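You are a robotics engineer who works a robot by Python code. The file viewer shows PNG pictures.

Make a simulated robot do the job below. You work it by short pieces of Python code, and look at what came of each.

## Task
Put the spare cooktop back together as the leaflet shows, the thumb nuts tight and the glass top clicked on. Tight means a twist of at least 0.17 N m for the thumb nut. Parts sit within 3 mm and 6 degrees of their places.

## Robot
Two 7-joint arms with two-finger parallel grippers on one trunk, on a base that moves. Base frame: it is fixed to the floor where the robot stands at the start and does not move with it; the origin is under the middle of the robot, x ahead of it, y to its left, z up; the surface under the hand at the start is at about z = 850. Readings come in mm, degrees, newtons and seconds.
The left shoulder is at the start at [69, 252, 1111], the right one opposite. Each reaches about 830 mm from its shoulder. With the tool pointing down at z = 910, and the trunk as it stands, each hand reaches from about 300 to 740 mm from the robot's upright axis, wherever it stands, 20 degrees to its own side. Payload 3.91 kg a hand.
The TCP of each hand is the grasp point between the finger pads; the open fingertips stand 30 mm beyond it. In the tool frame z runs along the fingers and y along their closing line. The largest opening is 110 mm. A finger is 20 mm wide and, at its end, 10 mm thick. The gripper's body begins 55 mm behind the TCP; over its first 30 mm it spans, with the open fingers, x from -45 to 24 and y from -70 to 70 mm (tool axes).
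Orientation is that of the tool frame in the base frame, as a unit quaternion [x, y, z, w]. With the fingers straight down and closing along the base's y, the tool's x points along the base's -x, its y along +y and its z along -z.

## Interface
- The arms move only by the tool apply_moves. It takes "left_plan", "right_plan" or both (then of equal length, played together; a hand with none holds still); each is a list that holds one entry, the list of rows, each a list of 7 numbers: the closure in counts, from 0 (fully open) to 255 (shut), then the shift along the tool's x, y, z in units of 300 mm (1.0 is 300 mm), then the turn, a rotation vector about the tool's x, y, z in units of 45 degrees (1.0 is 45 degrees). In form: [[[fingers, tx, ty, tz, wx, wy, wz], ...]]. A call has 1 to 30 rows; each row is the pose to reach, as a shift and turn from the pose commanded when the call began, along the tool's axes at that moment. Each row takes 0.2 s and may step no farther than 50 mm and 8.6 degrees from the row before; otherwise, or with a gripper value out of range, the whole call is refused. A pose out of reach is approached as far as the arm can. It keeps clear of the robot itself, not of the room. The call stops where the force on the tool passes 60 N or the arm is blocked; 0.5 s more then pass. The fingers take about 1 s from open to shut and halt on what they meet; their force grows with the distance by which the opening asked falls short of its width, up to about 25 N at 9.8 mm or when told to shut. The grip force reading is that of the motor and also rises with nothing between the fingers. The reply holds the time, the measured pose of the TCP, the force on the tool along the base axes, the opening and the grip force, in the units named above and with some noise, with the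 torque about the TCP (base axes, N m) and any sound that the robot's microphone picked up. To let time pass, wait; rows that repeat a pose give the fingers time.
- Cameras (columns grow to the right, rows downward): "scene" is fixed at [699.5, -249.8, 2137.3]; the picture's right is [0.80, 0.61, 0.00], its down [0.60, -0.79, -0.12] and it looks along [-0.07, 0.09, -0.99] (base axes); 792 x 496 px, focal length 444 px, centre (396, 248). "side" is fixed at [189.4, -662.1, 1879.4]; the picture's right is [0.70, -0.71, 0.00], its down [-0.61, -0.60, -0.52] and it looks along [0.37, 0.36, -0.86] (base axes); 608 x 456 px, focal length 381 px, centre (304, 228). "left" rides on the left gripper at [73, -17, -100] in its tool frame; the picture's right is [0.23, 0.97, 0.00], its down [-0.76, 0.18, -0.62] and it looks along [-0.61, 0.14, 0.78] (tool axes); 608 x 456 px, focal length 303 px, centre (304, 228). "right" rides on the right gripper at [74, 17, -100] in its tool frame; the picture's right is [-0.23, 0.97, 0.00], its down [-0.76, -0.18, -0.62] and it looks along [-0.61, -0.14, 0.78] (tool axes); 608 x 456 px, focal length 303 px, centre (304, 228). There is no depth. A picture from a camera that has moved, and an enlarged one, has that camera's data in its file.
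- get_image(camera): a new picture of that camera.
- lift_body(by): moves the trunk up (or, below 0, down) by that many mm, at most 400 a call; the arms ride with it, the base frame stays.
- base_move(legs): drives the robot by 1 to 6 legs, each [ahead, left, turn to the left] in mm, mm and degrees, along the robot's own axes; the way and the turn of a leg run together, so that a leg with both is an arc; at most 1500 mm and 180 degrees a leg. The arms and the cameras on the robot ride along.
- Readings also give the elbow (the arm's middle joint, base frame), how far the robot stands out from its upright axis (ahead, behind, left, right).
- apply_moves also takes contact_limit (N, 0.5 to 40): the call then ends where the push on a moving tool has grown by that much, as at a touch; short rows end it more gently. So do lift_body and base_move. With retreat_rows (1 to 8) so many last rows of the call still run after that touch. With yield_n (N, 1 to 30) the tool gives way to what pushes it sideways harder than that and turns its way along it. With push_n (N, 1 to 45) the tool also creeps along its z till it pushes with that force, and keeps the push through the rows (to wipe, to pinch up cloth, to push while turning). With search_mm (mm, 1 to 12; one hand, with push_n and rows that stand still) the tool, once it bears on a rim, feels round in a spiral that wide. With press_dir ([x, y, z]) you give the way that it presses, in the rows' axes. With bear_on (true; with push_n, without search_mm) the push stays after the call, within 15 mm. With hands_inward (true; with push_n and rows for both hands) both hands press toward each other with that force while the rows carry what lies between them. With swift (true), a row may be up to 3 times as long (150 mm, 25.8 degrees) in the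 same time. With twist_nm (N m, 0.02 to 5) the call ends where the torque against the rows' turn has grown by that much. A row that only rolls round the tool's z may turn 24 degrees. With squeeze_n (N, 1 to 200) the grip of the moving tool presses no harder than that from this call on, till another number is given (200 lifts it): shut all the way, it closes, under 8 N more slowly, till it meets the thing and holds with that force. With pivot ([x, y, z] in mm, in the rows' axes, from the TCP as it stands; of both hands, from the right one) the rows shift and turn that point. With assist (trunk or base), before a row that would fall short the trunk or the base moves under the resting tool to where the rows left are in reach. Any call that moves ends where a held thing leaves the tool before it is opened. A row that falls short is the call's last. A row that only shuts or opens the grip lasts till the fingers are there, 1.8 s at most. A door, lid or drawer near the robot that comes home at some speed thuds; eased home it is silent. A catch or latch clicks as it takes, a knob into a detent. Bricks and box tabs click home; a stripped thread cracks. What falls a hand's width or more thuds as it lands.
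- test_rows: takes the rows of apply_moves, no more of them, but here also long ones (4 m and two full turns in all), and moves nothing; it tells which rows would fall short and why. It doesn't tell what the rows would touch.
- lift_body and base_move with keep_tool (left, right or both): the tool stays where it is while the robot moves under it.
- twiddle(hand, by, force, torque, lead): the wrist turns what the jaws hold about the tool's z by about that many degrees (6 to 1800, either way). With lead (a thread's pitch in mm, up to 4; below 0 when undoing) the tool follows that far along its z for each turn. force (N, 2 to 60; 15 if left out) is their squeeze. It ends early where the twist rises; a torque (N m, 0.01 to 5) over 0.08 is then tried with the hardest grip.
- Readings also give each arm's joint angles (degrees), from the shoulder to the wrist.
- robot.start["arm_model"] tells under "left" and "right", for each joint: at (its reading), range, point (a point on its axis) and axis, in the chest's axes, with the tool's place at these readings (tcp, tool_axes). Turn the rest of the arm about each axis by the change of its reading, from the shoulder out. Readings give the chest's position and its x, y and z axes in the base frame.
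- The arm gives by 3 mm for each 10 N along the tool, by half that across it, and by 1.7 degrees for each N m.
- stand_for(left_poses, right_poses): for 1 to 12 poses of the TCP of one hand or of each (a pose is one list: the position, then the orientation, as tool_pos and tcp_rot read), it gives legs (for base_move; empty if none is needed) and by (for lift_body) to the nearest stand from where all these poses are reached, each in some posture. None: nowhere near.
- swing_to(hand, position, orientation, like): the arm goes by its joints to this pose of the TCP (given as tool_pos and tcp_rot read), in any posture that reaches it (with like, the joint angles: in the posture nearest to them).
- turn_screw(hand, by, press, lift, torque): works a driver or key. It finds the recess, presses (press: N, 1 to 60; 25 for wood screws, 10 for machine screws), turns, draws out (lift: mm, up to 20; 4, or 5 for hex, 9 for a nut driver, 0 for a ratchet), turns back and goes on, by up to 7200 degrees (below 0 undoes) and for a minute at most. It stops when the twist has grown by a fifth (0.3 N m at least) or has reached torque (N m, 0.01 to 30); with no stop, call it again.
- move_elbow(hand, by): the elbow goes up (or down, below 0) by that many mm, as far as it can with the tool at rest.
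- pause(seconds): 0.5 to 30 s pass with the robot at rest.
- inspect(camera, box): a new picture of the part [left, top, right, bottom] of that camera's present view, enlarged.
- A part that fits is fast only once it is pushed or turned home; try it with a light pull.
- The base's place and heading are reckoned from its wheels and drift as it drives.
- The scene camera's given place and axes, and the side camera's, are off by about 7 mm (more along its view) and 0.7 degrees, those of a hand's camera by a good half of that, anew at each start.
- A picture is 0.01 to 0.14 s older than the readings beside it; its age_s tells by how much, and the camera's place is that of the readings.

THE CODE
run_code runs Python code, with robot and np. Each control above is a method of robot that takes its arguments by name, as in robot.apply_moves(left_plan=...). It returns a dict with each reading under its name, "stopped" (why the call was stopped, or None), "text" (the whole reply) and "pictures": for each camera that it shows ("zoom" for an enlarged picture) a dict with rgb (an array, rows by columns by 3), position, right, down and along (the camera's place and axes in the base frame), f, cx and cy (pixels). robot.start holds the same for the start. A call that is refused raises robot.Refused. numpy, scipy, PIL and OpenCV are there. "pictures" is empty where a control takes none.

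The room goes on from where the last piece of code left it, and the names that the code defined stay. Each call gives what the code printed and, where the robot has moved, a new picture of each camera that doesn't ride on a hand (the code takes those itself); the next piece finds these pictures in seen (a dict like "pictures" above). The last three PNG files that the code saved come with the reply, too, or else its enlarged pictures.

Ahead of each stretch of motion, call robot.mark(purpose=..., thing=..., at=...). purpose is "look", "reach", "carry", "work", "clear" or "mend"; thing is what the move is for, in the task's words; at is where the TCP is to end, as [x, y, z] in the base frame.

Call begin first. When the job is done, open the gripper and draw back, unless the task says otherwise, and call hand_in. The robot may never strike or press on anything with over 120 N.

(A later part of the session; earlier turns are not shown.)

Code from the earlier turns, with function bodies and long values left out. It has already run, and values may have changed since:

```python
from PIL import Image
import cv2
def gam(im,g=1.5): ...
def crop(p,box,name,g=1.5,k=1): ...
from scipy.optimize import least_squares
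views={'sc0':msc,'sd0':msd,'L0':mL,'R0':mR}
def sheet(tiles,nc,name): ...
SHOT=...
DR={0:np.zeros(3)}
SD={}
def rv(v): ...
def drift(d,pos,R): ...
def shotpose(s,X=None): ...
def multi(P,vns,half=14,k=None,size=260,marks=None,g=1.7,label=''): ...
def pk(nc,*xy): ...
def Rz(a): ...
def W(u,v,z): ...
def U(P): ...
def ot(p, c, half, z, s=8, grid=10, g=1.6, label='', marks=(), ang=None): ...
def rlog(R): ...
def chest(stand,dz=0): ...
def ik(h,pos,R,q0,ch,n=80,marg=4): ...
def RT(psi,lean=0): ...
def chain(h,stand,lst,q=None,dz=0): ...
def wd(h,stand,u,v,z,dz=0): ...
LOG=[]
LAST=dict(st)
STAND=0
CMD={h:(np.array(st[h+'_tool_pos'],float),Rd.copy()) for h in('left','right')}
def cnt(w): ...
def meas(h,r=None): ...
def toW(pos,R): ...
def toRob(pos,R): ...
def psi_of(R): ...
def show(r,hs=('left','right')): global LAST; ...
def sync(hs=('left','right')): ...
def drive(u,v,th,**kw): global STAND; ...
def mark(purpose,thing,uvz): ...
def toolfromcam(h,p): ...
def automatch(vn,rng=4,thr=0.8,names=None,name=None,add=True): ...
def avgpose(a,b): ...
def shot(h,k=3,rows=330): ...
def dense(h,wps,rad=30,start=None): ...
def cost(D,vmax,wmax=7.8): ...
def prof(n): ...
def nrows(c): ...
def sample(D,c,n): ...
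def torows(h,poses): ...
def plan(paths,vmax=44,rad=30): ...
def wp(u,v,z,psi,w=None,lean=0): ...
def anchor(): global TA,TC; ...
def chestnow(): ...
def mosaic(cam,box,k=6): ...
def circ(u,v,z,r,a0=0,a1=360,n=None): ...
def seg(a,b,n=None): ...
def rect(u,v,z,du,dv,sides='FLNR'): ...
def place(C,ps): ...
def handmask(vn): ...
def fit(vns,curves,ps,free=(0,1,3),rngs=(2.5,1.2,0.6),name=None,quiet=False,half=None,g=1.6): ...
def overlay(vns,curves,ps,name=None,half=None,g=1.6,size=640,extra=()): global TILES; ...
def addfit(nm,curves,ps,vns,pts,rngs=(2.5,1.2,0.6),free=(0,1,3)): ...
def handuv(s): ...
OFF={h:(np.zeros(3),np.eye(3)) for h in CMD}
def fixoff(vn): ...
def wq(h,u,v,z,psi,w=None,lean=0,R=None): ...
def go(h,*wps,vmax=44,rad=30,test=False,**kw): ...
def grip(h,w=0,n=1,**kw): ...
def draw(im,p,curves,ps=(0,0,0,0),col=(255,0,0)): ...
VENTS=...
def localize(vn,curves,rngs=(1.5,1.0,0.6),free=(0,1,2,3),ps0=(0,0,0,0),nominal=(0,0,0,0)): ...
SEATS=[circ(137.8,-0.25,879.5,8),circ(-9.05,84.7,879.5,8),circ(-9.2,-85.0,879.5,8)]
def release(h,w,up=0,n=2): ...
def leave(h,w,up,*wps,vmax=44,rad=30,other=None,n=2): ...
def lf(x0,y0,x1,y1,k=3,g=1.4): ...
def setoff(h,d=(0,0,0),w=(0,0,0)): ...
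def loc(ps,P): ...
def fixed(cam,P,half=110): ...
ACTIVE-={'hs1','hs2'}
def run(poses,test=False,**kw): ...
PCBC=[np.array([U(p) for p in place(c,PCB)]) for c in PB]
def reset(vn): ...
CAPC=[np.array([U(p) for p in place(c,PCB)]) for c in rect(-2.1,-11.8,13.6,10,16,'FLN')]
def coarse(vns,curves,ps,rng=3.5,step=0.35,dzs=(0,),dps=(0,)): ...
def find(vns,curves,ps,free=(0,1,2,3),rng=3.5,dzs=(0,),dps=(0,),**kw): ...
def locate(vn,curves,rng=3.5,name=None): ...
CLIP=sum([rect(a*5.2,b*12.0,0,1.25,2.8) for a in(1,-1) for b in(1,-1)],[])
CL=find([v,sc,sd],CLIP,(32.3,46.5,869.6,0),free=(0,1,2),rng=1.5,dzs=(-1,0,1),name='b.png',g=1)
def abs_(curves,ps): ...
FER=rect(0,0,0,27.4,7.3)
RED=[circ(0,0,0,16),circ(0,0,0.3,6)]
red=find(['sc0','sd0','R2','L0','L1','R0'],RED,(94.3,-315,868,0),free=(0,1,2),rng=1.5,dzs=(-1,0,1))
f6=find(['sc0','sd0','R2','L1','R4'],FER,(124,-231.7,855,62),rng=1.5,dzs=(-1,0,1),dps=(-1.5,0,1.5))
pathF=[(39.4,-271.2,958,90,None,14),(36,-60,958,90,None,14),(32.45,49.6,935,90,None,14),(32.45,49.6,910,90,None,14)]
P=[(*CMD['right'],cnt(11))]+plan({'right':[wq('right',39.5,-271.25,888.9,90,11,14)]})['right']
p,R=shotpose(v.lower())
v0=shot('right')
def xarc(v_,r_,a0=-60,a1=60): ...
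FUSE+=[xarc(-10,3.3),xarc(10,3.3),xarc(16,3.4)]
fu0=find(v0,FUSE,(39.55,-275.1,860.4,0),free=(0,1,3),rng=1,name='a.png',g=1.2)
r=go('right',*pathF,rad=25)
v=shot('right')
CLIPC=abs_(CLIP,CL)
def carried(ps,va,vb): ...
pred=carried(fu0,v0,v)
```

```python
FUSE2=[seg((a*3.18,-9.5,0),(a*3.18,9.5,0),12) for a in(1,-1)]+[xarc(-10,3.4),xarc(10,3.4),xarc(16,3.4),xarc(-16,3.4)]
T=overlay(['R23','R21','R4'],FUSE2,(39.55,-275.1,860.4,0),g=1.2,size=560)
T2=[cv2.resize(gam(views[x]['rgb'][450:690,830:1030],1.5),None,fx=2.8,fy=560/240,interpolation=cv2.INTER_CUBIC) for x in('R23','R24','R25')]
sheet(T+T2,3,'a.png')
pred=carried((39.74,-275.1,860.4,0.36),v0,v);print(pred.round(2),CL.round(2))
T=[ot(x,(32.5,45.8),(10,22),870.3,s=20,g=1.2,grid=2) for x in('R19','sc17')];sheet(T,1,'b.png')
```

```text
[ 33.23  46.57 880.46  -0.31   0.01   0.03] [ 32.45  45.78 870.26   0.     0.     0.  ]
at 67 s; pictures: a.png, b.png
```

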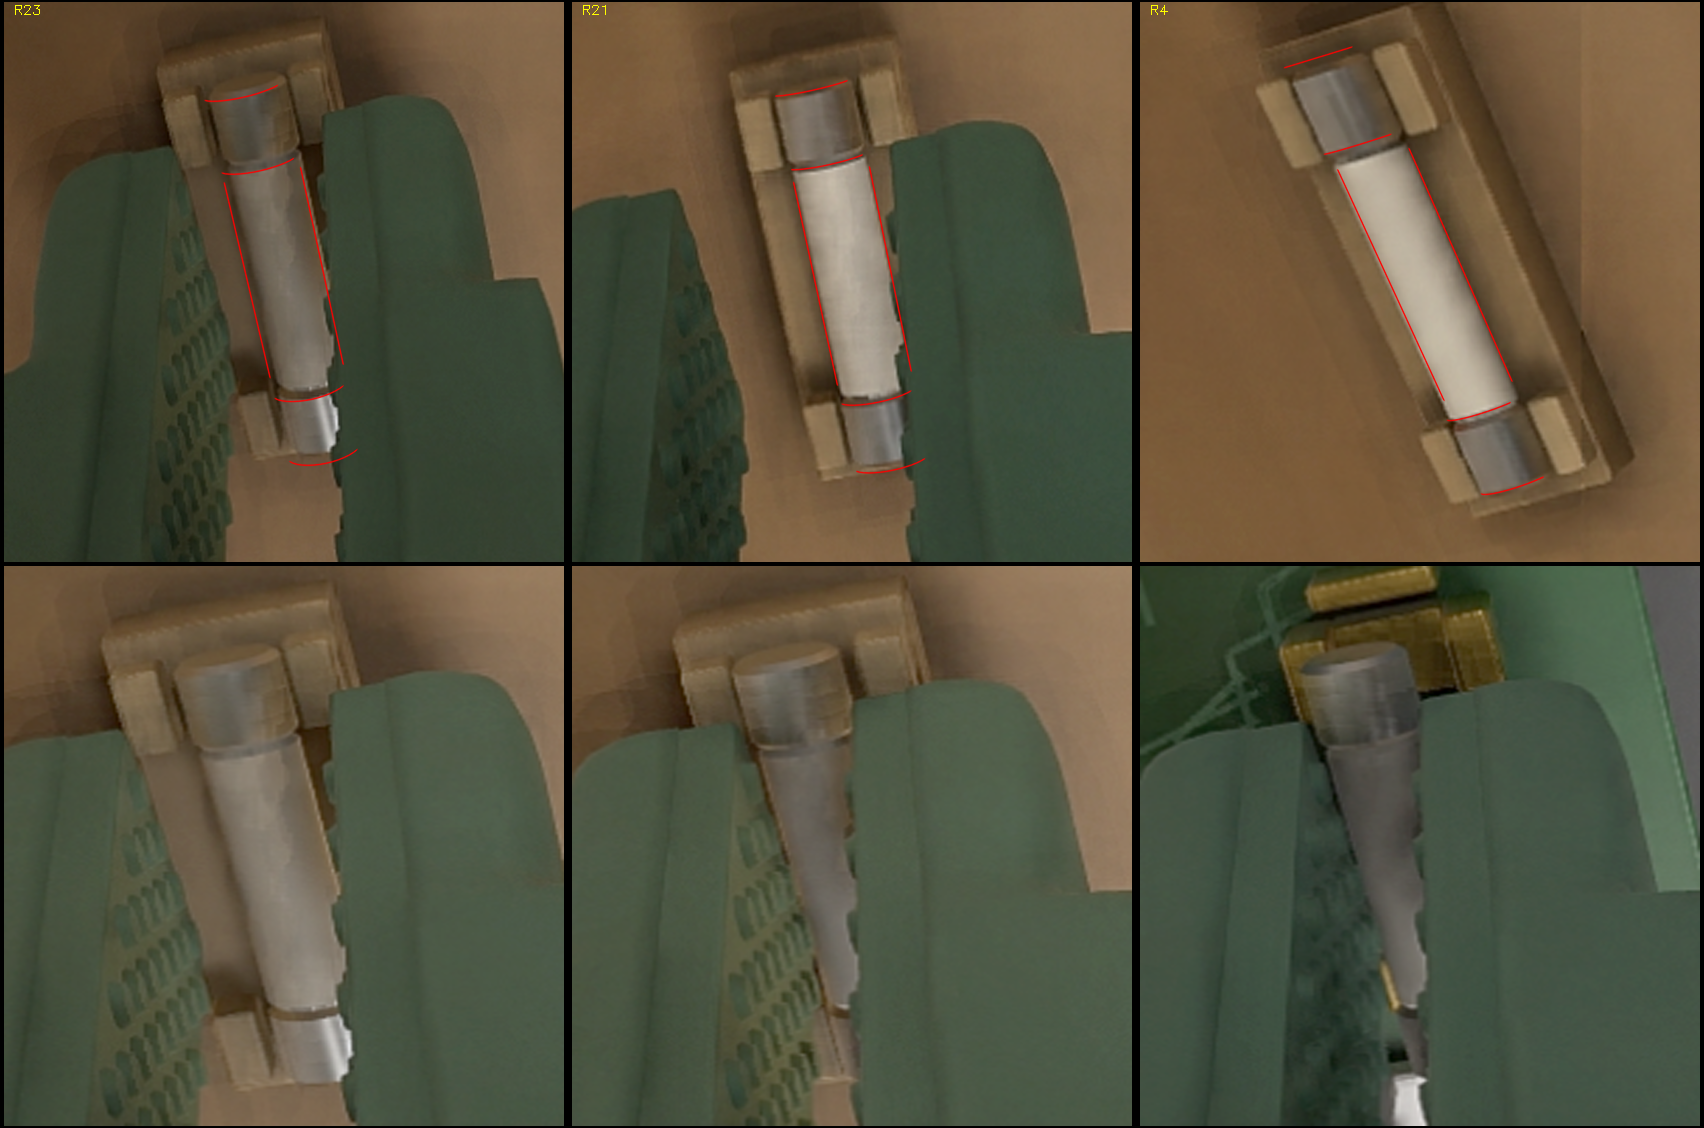

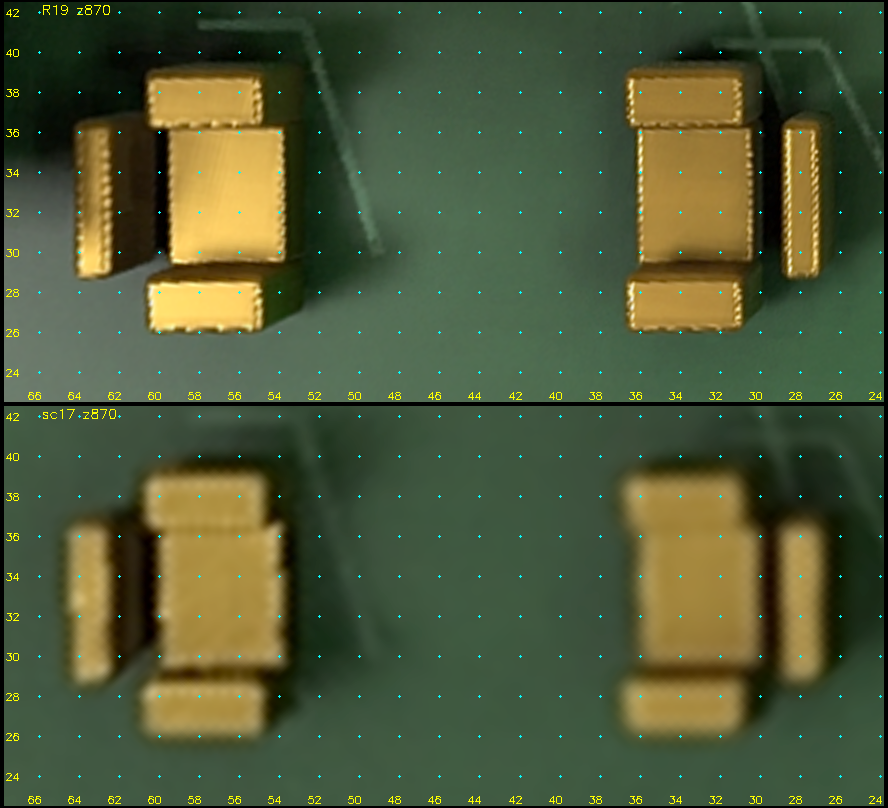

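```python
mark('work','fuse',(32.5,50.3,898.8))
r=go('right',(32.5,50.3,906,90,None,14),(32.5,50.3,895.3,90,None,14),vmax=3,rad=1.5,contact_limit=9)
keep=OFF['right'];v=shot('right');locate(v,SEATS+VENTS+PCBC[:4]+CAPC);OFF['right']=keep
print(carried((39.74,-275.7,860.4,0.36),v0,v).round(2))
crop(views[v],[700,380,1200,780],'a.png',1.5,2.5)
```

```text
t 69.0 stopped: None ["right joints allow a turn about the tool's z of: [160.0, -170.0]", 'heard: snap']
 r uvz [ 31.9  50.4 898.9] psi 89.8 tilt [  0.2 -14. ] m-c [-0.3  0.6  2.8] [-0. -0.  0.] w 5.3 gf 23.3 F [1.2, -2.3, 6.8] T [-0.09, -0.03, 0.0] q [120, -13, -101, 68, 97, -94, 0]
fit ['R26'] [-0.78  0.17  0.08 -0.26  0.    0.  ] n 630 med 0.09 in 100%
hand right (array([ 32.05,  50.04, 899.14]), np.float64(90.11), array([  0.24, -14.04])) off [-0.22  0.18  3.06] [-0.05  0.03  0.28]
[ 32.1   45.33 870.34   0.11  -0.29  -0.15]
at 69 s; pictures: scene, side, a.png
```

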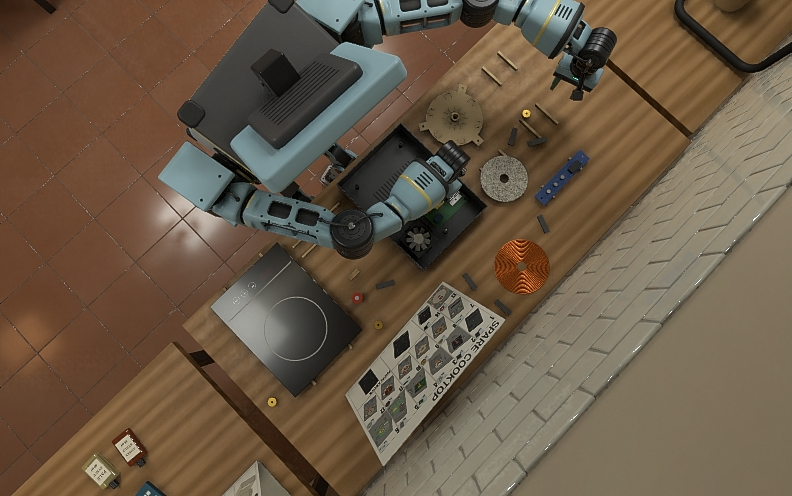

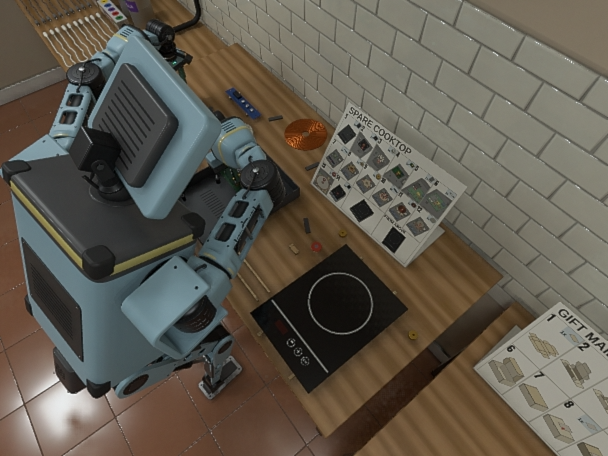

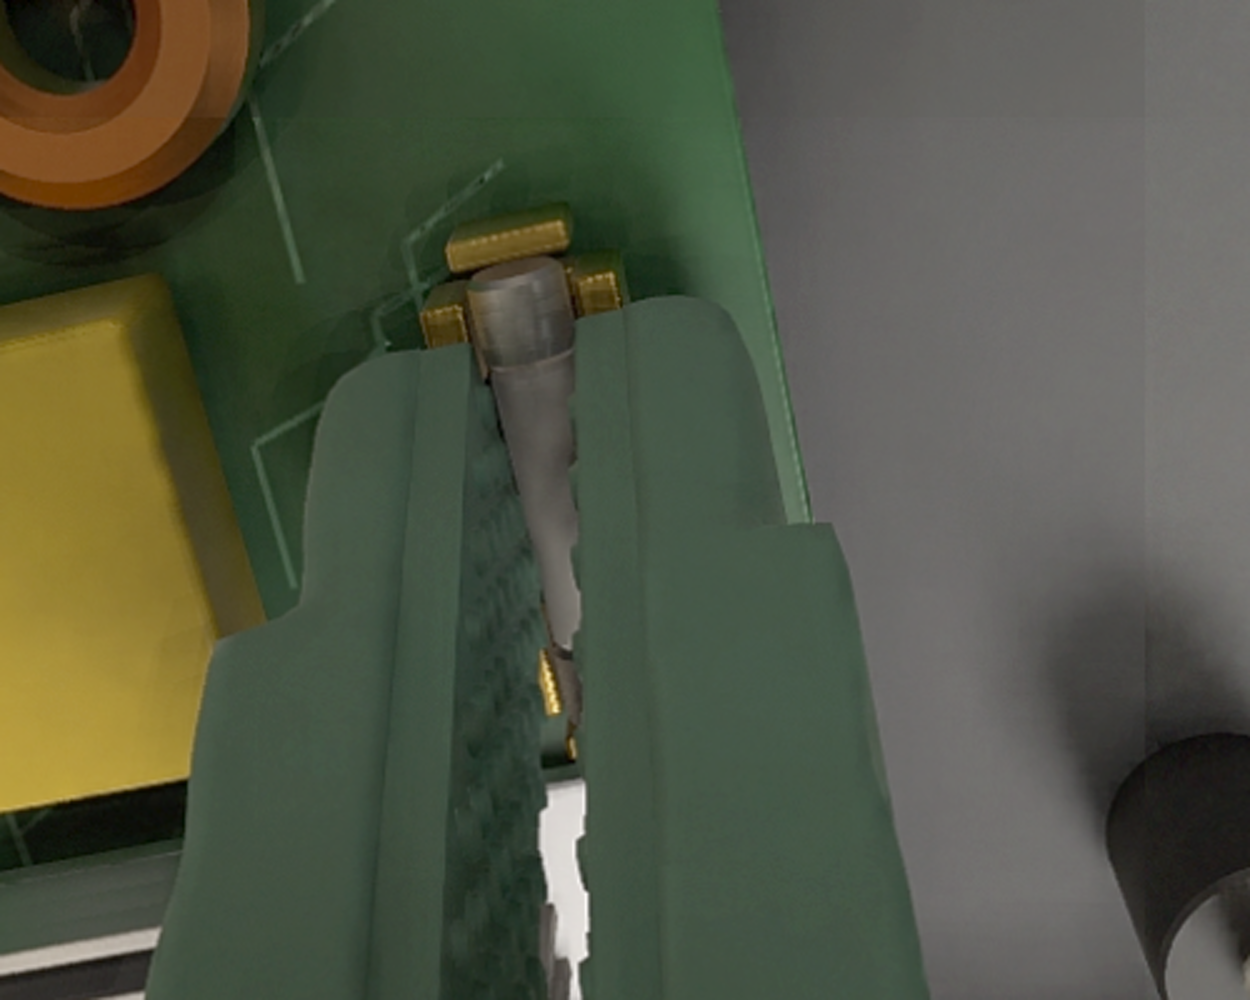

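```python
mark('clear','fuse',(190.7,-325.8,945))
r=leave('right',12,3.2,(32.5,50.3,935,90,14,14),(40,-60,965,75,25,8),(190.7,-325.8,965,20,34),(190.7,-325.8,945,20,34),rad=30)
sd=fixed('side',W(68,0,865),140);sc=fixed('scene',W(68,0,865),140)
sheet([ot(x,(70,0),(75,135),872,s=5,g=1.6,grid=0) for x in(sc,sd)],1,'a.png')
mark('reach','control board',(270,339,890))
r=drive(-400,-125,-8)
v=shot('left');Image.fromarray(gam(views[v]['rgb'],1.3)).save('b.png')
```

```text
t 72.9 stopped: None ["right joints allow a turn about the tool's z of: [140.0, -200.0]"]
 r uvz [ 192.9 -325.4  943.5] psi 19.8 tilt [ 0.1 -0.2] m-c [ 2.5  0.5 -2.3] [-0.1  0.2 -0. ] w 34.5 gf 0.1 F [-0.3, 0.5, -0.6] T [0.0, 0.02, 0.02] q [126, 49, -100, 93, 95, -86, 33]
leg [2.  1.4] -17.8
t 74.3 stopped: None []
 l uvz [268.8 343.2 945.6] psi 90.6 tilt [-0.3 -0.2] m-c [ 0.6 -7.5 -0.8] [-0.2  0.2 -0.3] w 51.5 gf 0.0 F [-0.3, 0.3, -0.3] T [0.0, 0.0, 0.02] q [124, 51, -101, 45, -83, 88, -88]
 r uvz [ 103.3 -495.5  943.9] psi 2.2 tilt [ 0.1 -0.1] m-c [-5.3 -4.6 -1.9] [ 0.1  0.1 -0.4] w 34.5 gf 0.2 F [-0.9, -0.2, -0.7] T [0.03, -0.01, 0.01] q [126, 50, -100, 93, 95, -86, 33]
[139.7, -50.7, -14.8] wanted [138.6 -51.5] [186.2, -63.1, 1134.6] [659.0, 295.0, 600.0, 558.0]
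at 74 s; pictures: scene, side, a.png, b.png
```

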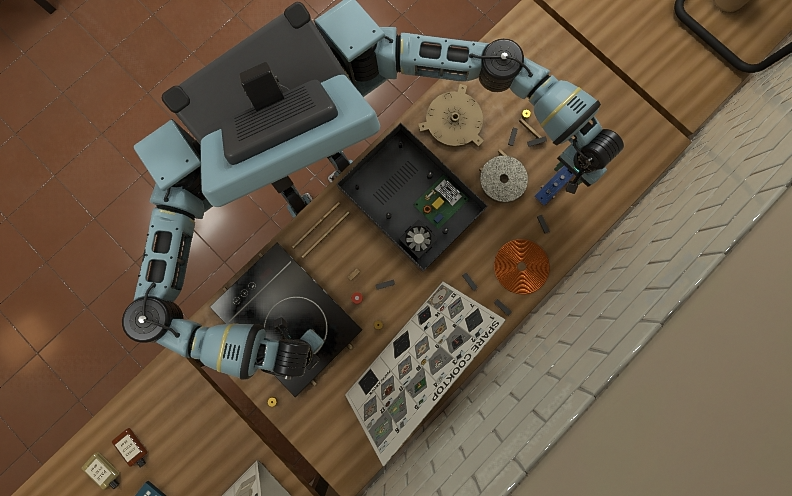

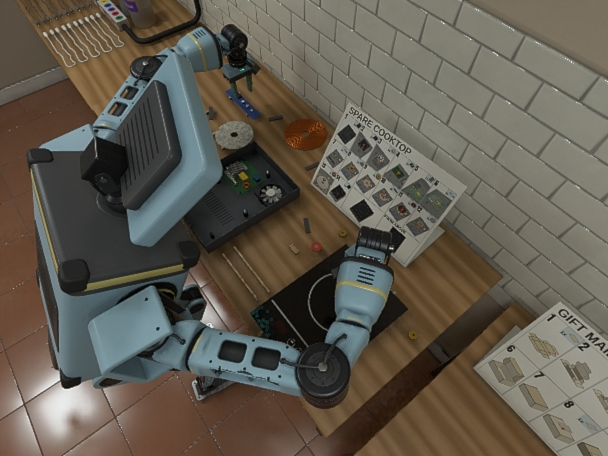

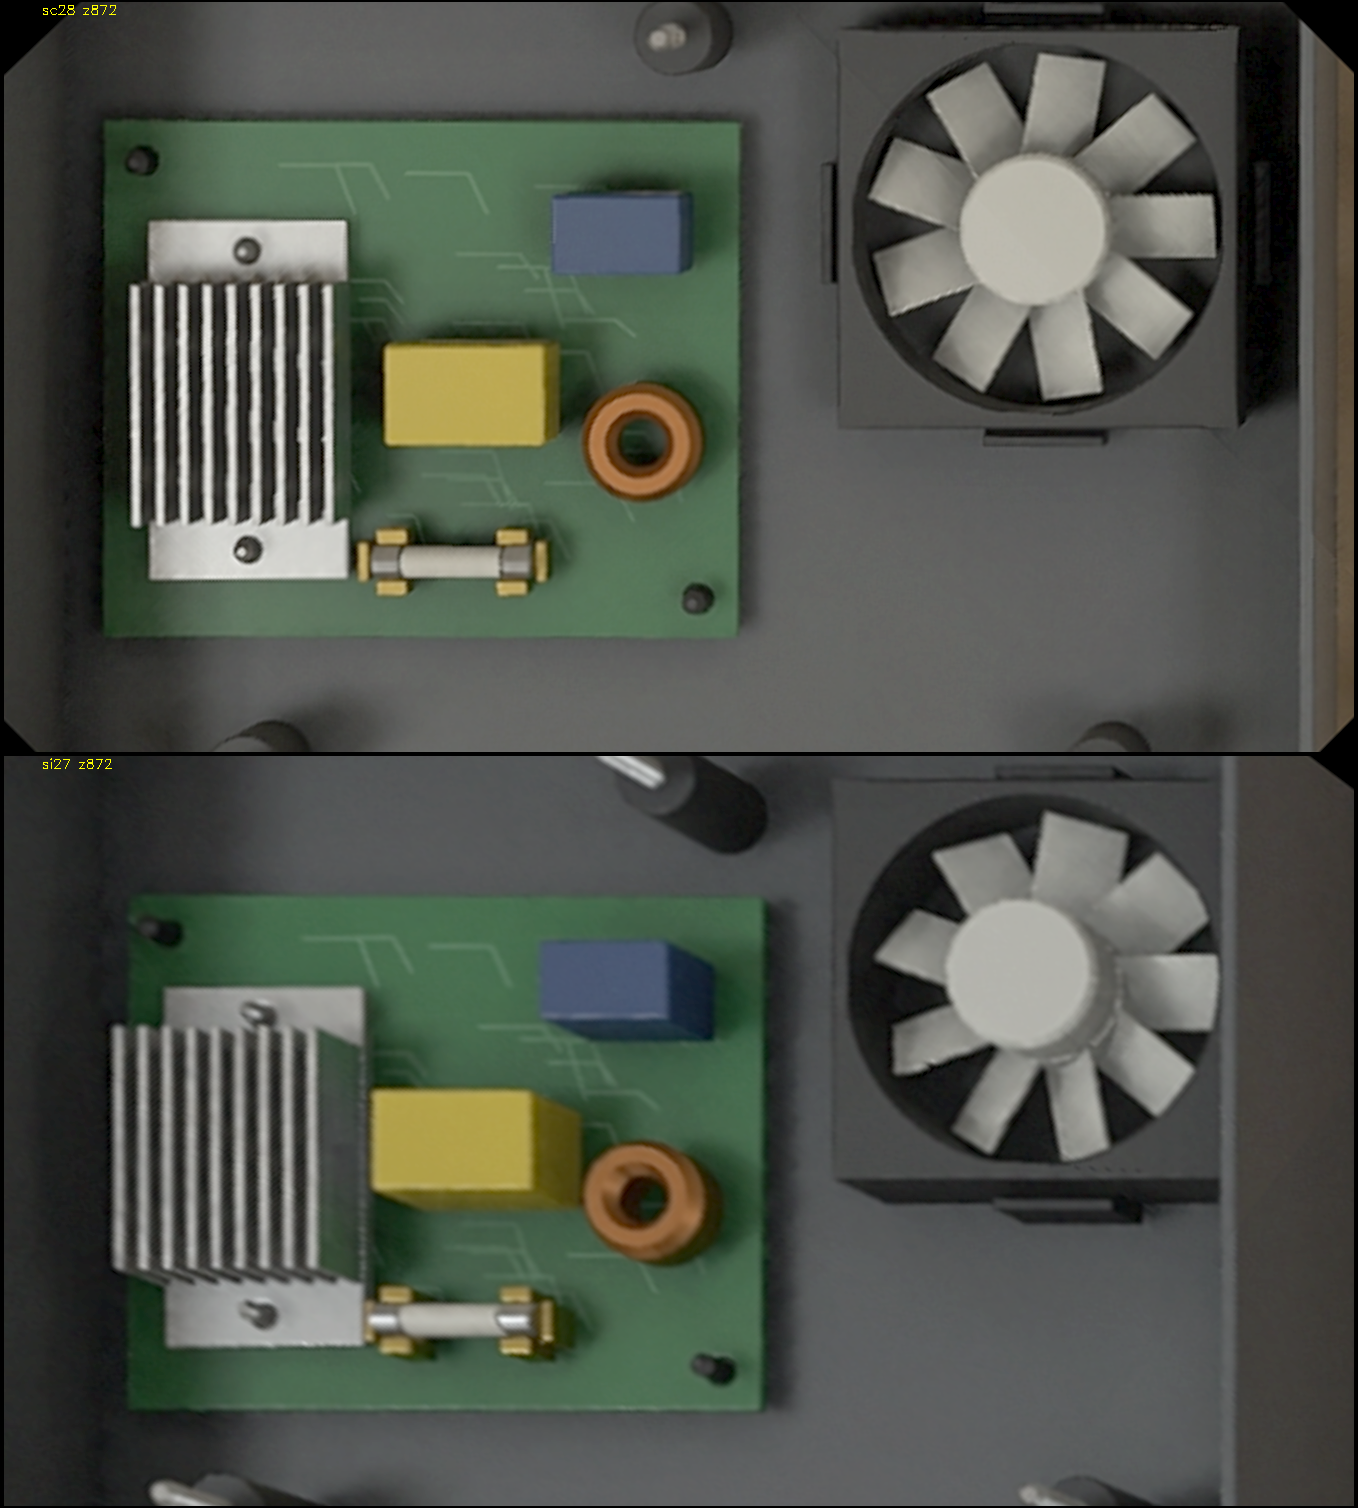

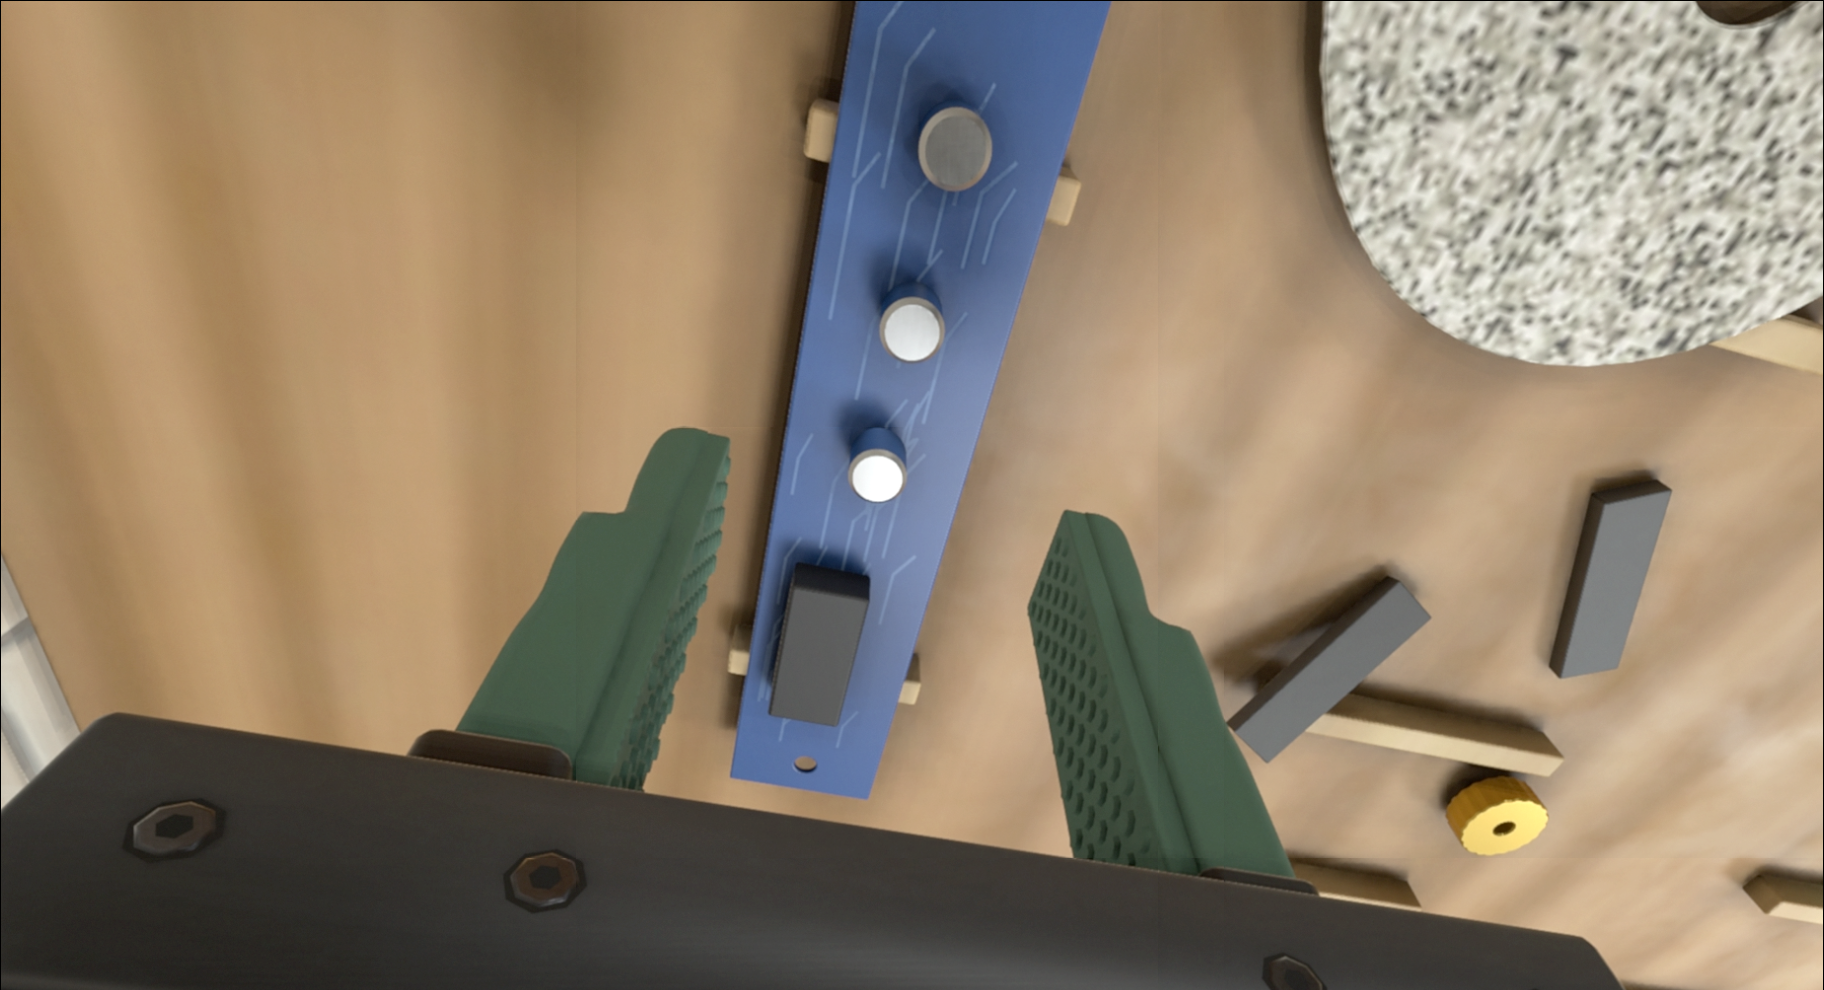

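```python
def recmd(before,cmd0):
    A=np.array([meas(h,before)[0] for h in('left','right')]);B=np.array([meas(h)[0] for h in('left','right')]);a=A[0]-A[1];b=B[0]-B[1]
    d1=np.degrees(np.arctan2(a[0]*b[1]-a[1]*b[0],a[:2]@b[:2]));d2=np.mean([np.degrees(rlog(meas(h)[1]@meas(h,before)[1].T))[2] for h in('left','right')])
    d=(d1+d2)/2;print('turn',round(d1,2),round(d2,2))
    for h in CMD:
        p,R=cmd0[h];q=Rz(d)@(p-A.mean(0))+B.mean(0);q[2]=p[2];CMD[h]=(q,Rz(d)@R)
b4,af=LOG[-2],LOG[-1];x,y,hd=b4['robot x, y, heading'];x2,y2,hd2=af['robot x, y, heading']
cmd0={h:(Rz(hd-hd2)@(CMD[h][0]-[x2,y2,0])+[x,y,0],Rz(hd-hd2)@CMD[h][1]) for h in CMD}
recmd(b4,cmd0);SHOT[v.lower()]['cmd']=CMD['left']
_drive=drive
def drive(u,v,th,**kw):
    b=LAST;c=dict(CMD);r=_drive(u,v,th,**kw);recmd(b,c);return r
CB=rect(0,0,0,20,100)+[circ(0,90,0,3.1),circ(0,-90,0,3.1)]
cb=find(['sc0','sd0'],CB,(269.8,359.3,862.3,0),rng=2,dzs=(-1,0,1))
BT=[circ(0,vv,0,6) for vv in(-5,-35,-65)]
bt=find(['sc0','sd0'],BT,(cb[0],cb[1],872.5,cb[3]),free=(0,1,2),rng=2,dzs=(-2,-1,0,1,2))
f2=find(['sc0','sd0','L1'],FER,(81.6,350.6,855,-63),rng=2,dzs=(-1,0,1),dps=(-2,0,2))
mica=find(['sc0','sd0','L0'],[circ(0,0,0,70),circ(0,0,0,13.75)],(151.5,235,862.9,0),free=(0,1,2),rng=2,dzs=(-1,0,1))
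locate(v,abs_(CB,cb)+abs_(FER,f2)+abs_([circ(0,0,0,70)],mica),rng=7,name='a.png')
VCB=v
TILES=[];T=[]
for P in((160,404,867),(149,412,867),(136,360,855),(124,368,855)): T+=multi(W(*P),['sc0','sd0',v],half=12,size=300,g=1.3)
sheet(T,6,'b.png')
```

```text
turn -17.82 -17.62
fit ['sc0', 'sd0'] [270.24 360.22 861.55  -0.01   0.     0.  ] n 574 med 0.14 in 87%
fit ['sc0', 'sd0'] [270.06 359.2  873.99  -0.01   0.     0.  ] n 144 med 0.21 in 76%
fit ['sc0', 'sd0', 'L1'] [ 80.95 350.73 856.04 -62.33   0.     0.  ] n 201 med 0.13 in 89%
fit ['sc0', 'sd0', 'L0'] [151.63 235.2  862.36   0.     0.     0.  ] n 619 med 0.19 in 78%
fit ['L29'] [-0.99 -0.19  0.3  -0.01  0.    0.  ] n 292 med 0.09 in 99%
hand left (array([270.25, 343.12, 945.54]), np.float64(90.53), array([-0.33, -0.19])) off [ 1.79 -0.52 -0.84] [-0.26  0.15  0.17]
at 74 s; pictures: a.png, b.png
```

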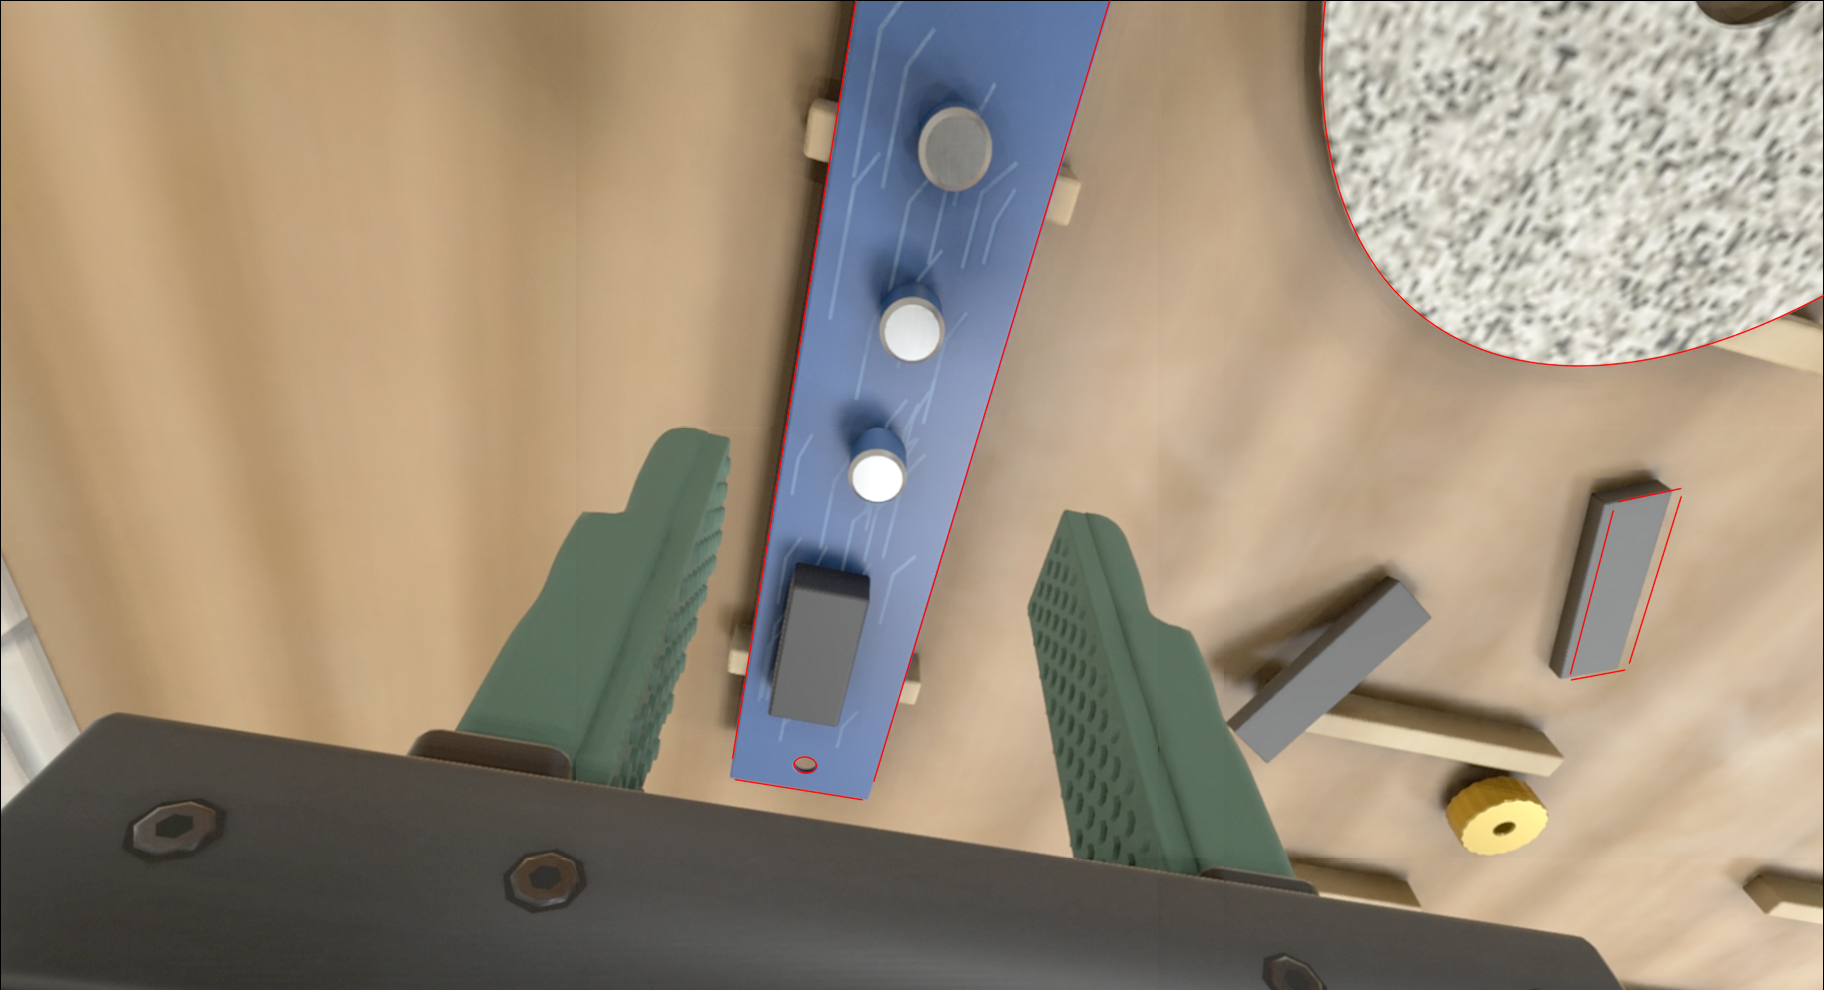

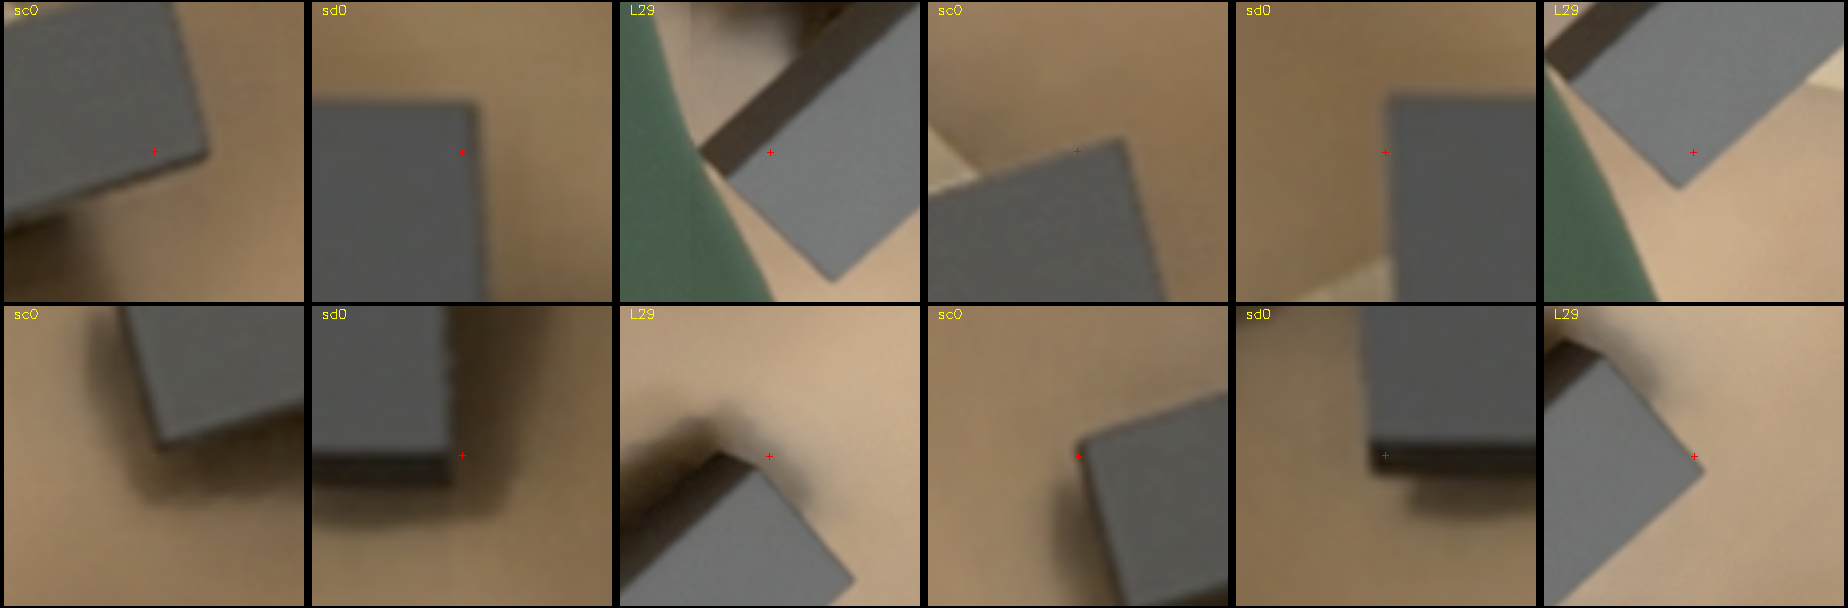

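```python
F1=[pk(6,(208,152),(479,101),(723,179)),pk(6,(1124,139),(1386,96),(1678,189)),pk(6,(163,442),(447,451),(757,468)),pk(6,(1084,440),(1369,440),(1705,471))]
for P,e in F1: print(U(P).round(1),e)
mark('reach','control board',(270.2,340,886.7))
r=go('left',(270.2,340,910,90,50),(270.2,340,886.7,90,50),vmax=22,rad=10)
r=grip('left',0)
assert 36<r['left_width']<42
ACTIVE-={'cb1','cb2'}
mark('carry','control board',(-135.1,-20.4,910))
r=go('left',(270.2,340,955,90),(215,290,968,86),rad=30)
r=drive(-405,-125,12)
setoff('left',(0.5,-0.5,-1.0))
pathC=[(-20,130,968,96),(-135.1,-20.4,965,90),(-135.1,-20.4,925,90)]
go('left',*pathC,rad=30,test=True)
print(robot.test_rows(left_plan=[torows('left',[wq('left',*x)[:2]+(255,) for x in pathC+[(-135.1,-20.4,905,90),(-135.1,-20.4,965,90),(-20,130,968,90),(-80,264,960,90),(-80,264,896,90)]])])['text'])
```

```text
[163.3 406.3 868.6] [0.24 0.15 0.14]
[150.9 413.5 870.5] [0.09 0.15 0.21]
[135.7 361.7 854.3] [0.04 0.2  0.16]
[123.4 368.6 856.5] [0.11 0.23 0.21]
t 75.7 stopped: None ["left joints allow a turn about the tool's z of: [80.0, -260.0]"]
 l uvz [270.9 339.3 888.2] psi 90.0 tilt [0.1 0.2] m-c [ 2.3 -1.5  0.7] [0.  0.1 0.2] w 50.3 gf 0.0 F [-0.4, -0.2, 0.7] T [0.01, 0.01, 0.01] q [117, 51, -100, 46, -83, 82, -88]
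t 76.7 stopped: None ["left joints allow a turn about the tool's z of: [80.0, -260.0]"]
 l uvz [270.8 339.4 888.3] psi 90.0 tilt [0.1 0.2] m-c [ 2.2 -1.4  0.8] [0.  0.1 0.2] w 39.2 gf 24.9 F [0.7, -1.2, 0.4] T [-0.04, 0.02, 0.0] q [117, 51, -100, 46, -83, 82, -88]
t 78.2 stopped: None ["left joints allow a turn about the tool's z of: [90.0, -240.0]"]
 l uvz [214.4 290.1 968.9] psi 85.8 tilt [-0.1 -0.2] m-c [ 1.2 -0.6  0.1] [-0.5  0.3 -0. ] w 39.2 gf 24.6 F [-1.2, -0.3, 0.3] T [0.0, -0.01, 0.01] q [127, 62, -99, 75, -86, 91, -74]
leg [-6.1 -0.6] 19.4
t 80.0 stopped: None []
 l uvz [ 37.2 470.4 969. ] psi 105.3 tilt [-0.2  0.1] m-c [-6.8  5.2  0.2] [-0.1  0.3  0.7] w 39.2 gf 24.5 F [0.3, 0.8, -1.0] T [0.0, 0.03, 0.01] q [127, 62, -99, 75, -86, 91, -74]
 r uvz [ 193.3 -306.5  943.3] psi 21.5 tilt [ 0.1 -0.2] m-c [ 3.4  7.5 -2.5] [-0.1  0.2  0.7] w 34.5 gf 0.0 F [1.1, 0.2, 0.2] T [0.0, -0.03, -0.01] q [126, 50, -100, 93, 95, -86, 33]
[136.6, -49.2, 3.9] wanted [133.6 -50.8] [181.6, -47.4, 1134.1] [611.0, 295.0, 597.0, 559.0]
turn 19.29 19.44
15 rows: every row is in reach
every row is in reach
at 80 s; pictures: scene, side
```

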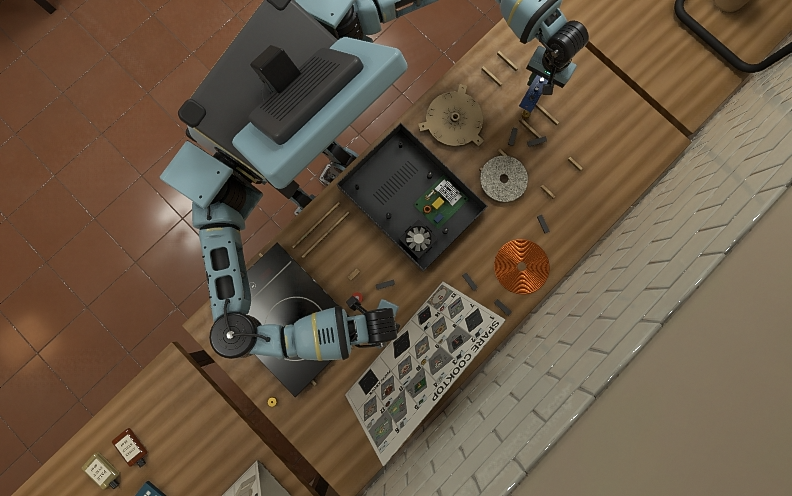

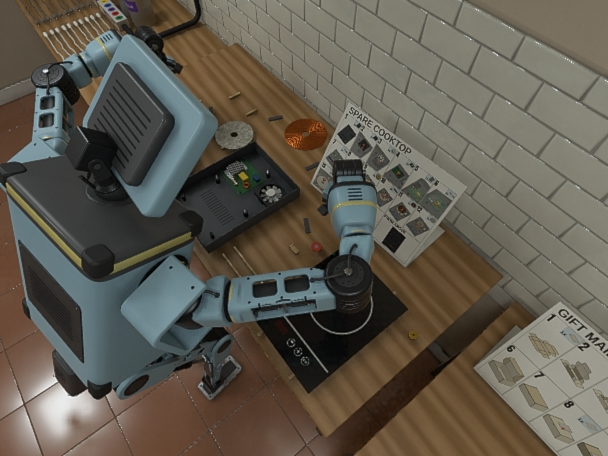

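```python
def redrift(vns):
    A=[];B=[];ang=[]
    for vn in vns:
        s=vn.lower();p,R=shotpose(s);A.append(SHOT[s]['pos']);B.append(p);ang.append(np.degrees(rlog(R@SHOT[s]['R'].T))[2])
    true=[shotpose(vn.lower()) for vn in vns]
    def res(d): return np.concatenate([(drift(d,a,np.eye(3))[0]-b)[:2]/0.7 for a,b in zip(A,B)]+[(d[2]-np.array(ang))/0.15])
    DR[STAND]=least_squares(res,DR[STAND]).x;print('drift',DR[STAND].round(2))
    for vn,(p,R) in zip(vns,true):
        s=vn.lower();pr,Rb=toRob(p,R);SD[s]=np.r_[pr-SHOT[s]['pos'],np.degrees(rlog(Rb@SHOT[s]['R'].T))];fixoff(vn)
NUT=[circ(0,0,0,3.0),circ(0,0,0,11.6)]
CAR=[circ(0,0,0,85,a+12,a+108) for a in(0,120,240)]+[circ(98*np.cos(a),98*np.sin(a),0,3.4) for a in np.radians([0,120,240])]
car=find(['sc0','sd0','L0','L1'],CAR,(-79.4,264.5,864.3,0),rng=2,dzs=(-1,0,1))
f2=find(['sc0','sd0','L1',VCB],FER,(81.6,350.6,854.8,-62.5),rng=2,free=(0,1,3),dps=(-1,0,1))
vr=shot('right');vl=shot('left')
locate(vr,abs_(RED,red)+abs_(FER,f6)+abs_([circ(0,0,0,3)],(190.9,-326,862.3,0)),rng=7,name='a.png')
locate(vl,abs_(CAR,car)+abs_(FER,f2),rng=7,name='b.png')
```

```text
fit ['sc0', 'sd0', 'L0', 'L1'] [-79.76 264.98 863.57  -0.11   0.     0.  ] n 891 med 0.18 in 79%
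fit ['sc0', 'sd0', 'L1', 'L29'] [ 81.82 352.02 854.8  -62.23   0.     0.  ] n 268 med 0.17 in 85%
fit ['R30'] [-0.29  2.14 -0.61  0.06  0.    0.  ] n 81 med 0.05 in 98%
hand right (array([ 192.17, -308.86,  944.32]), np.float64(21.51), array([ 0.05, -0.2 ])) off [ 1.61 -1.09 -1.46] [-0.07  0.21  0.03]
fit ['L31'] [ 0.41  1.2   4.08 -0.44  0.    0.  ] n 22 med 0.04 in 100%
hand left (array([ 33.22, 468.92, 964.98]), np.float64(105.67), array([-0.15,  0.08])) off [-2.09 -1.97 -3.86] [-0.21  0.2   0.48]
at 80 s; pictures: a.png, b.png
```

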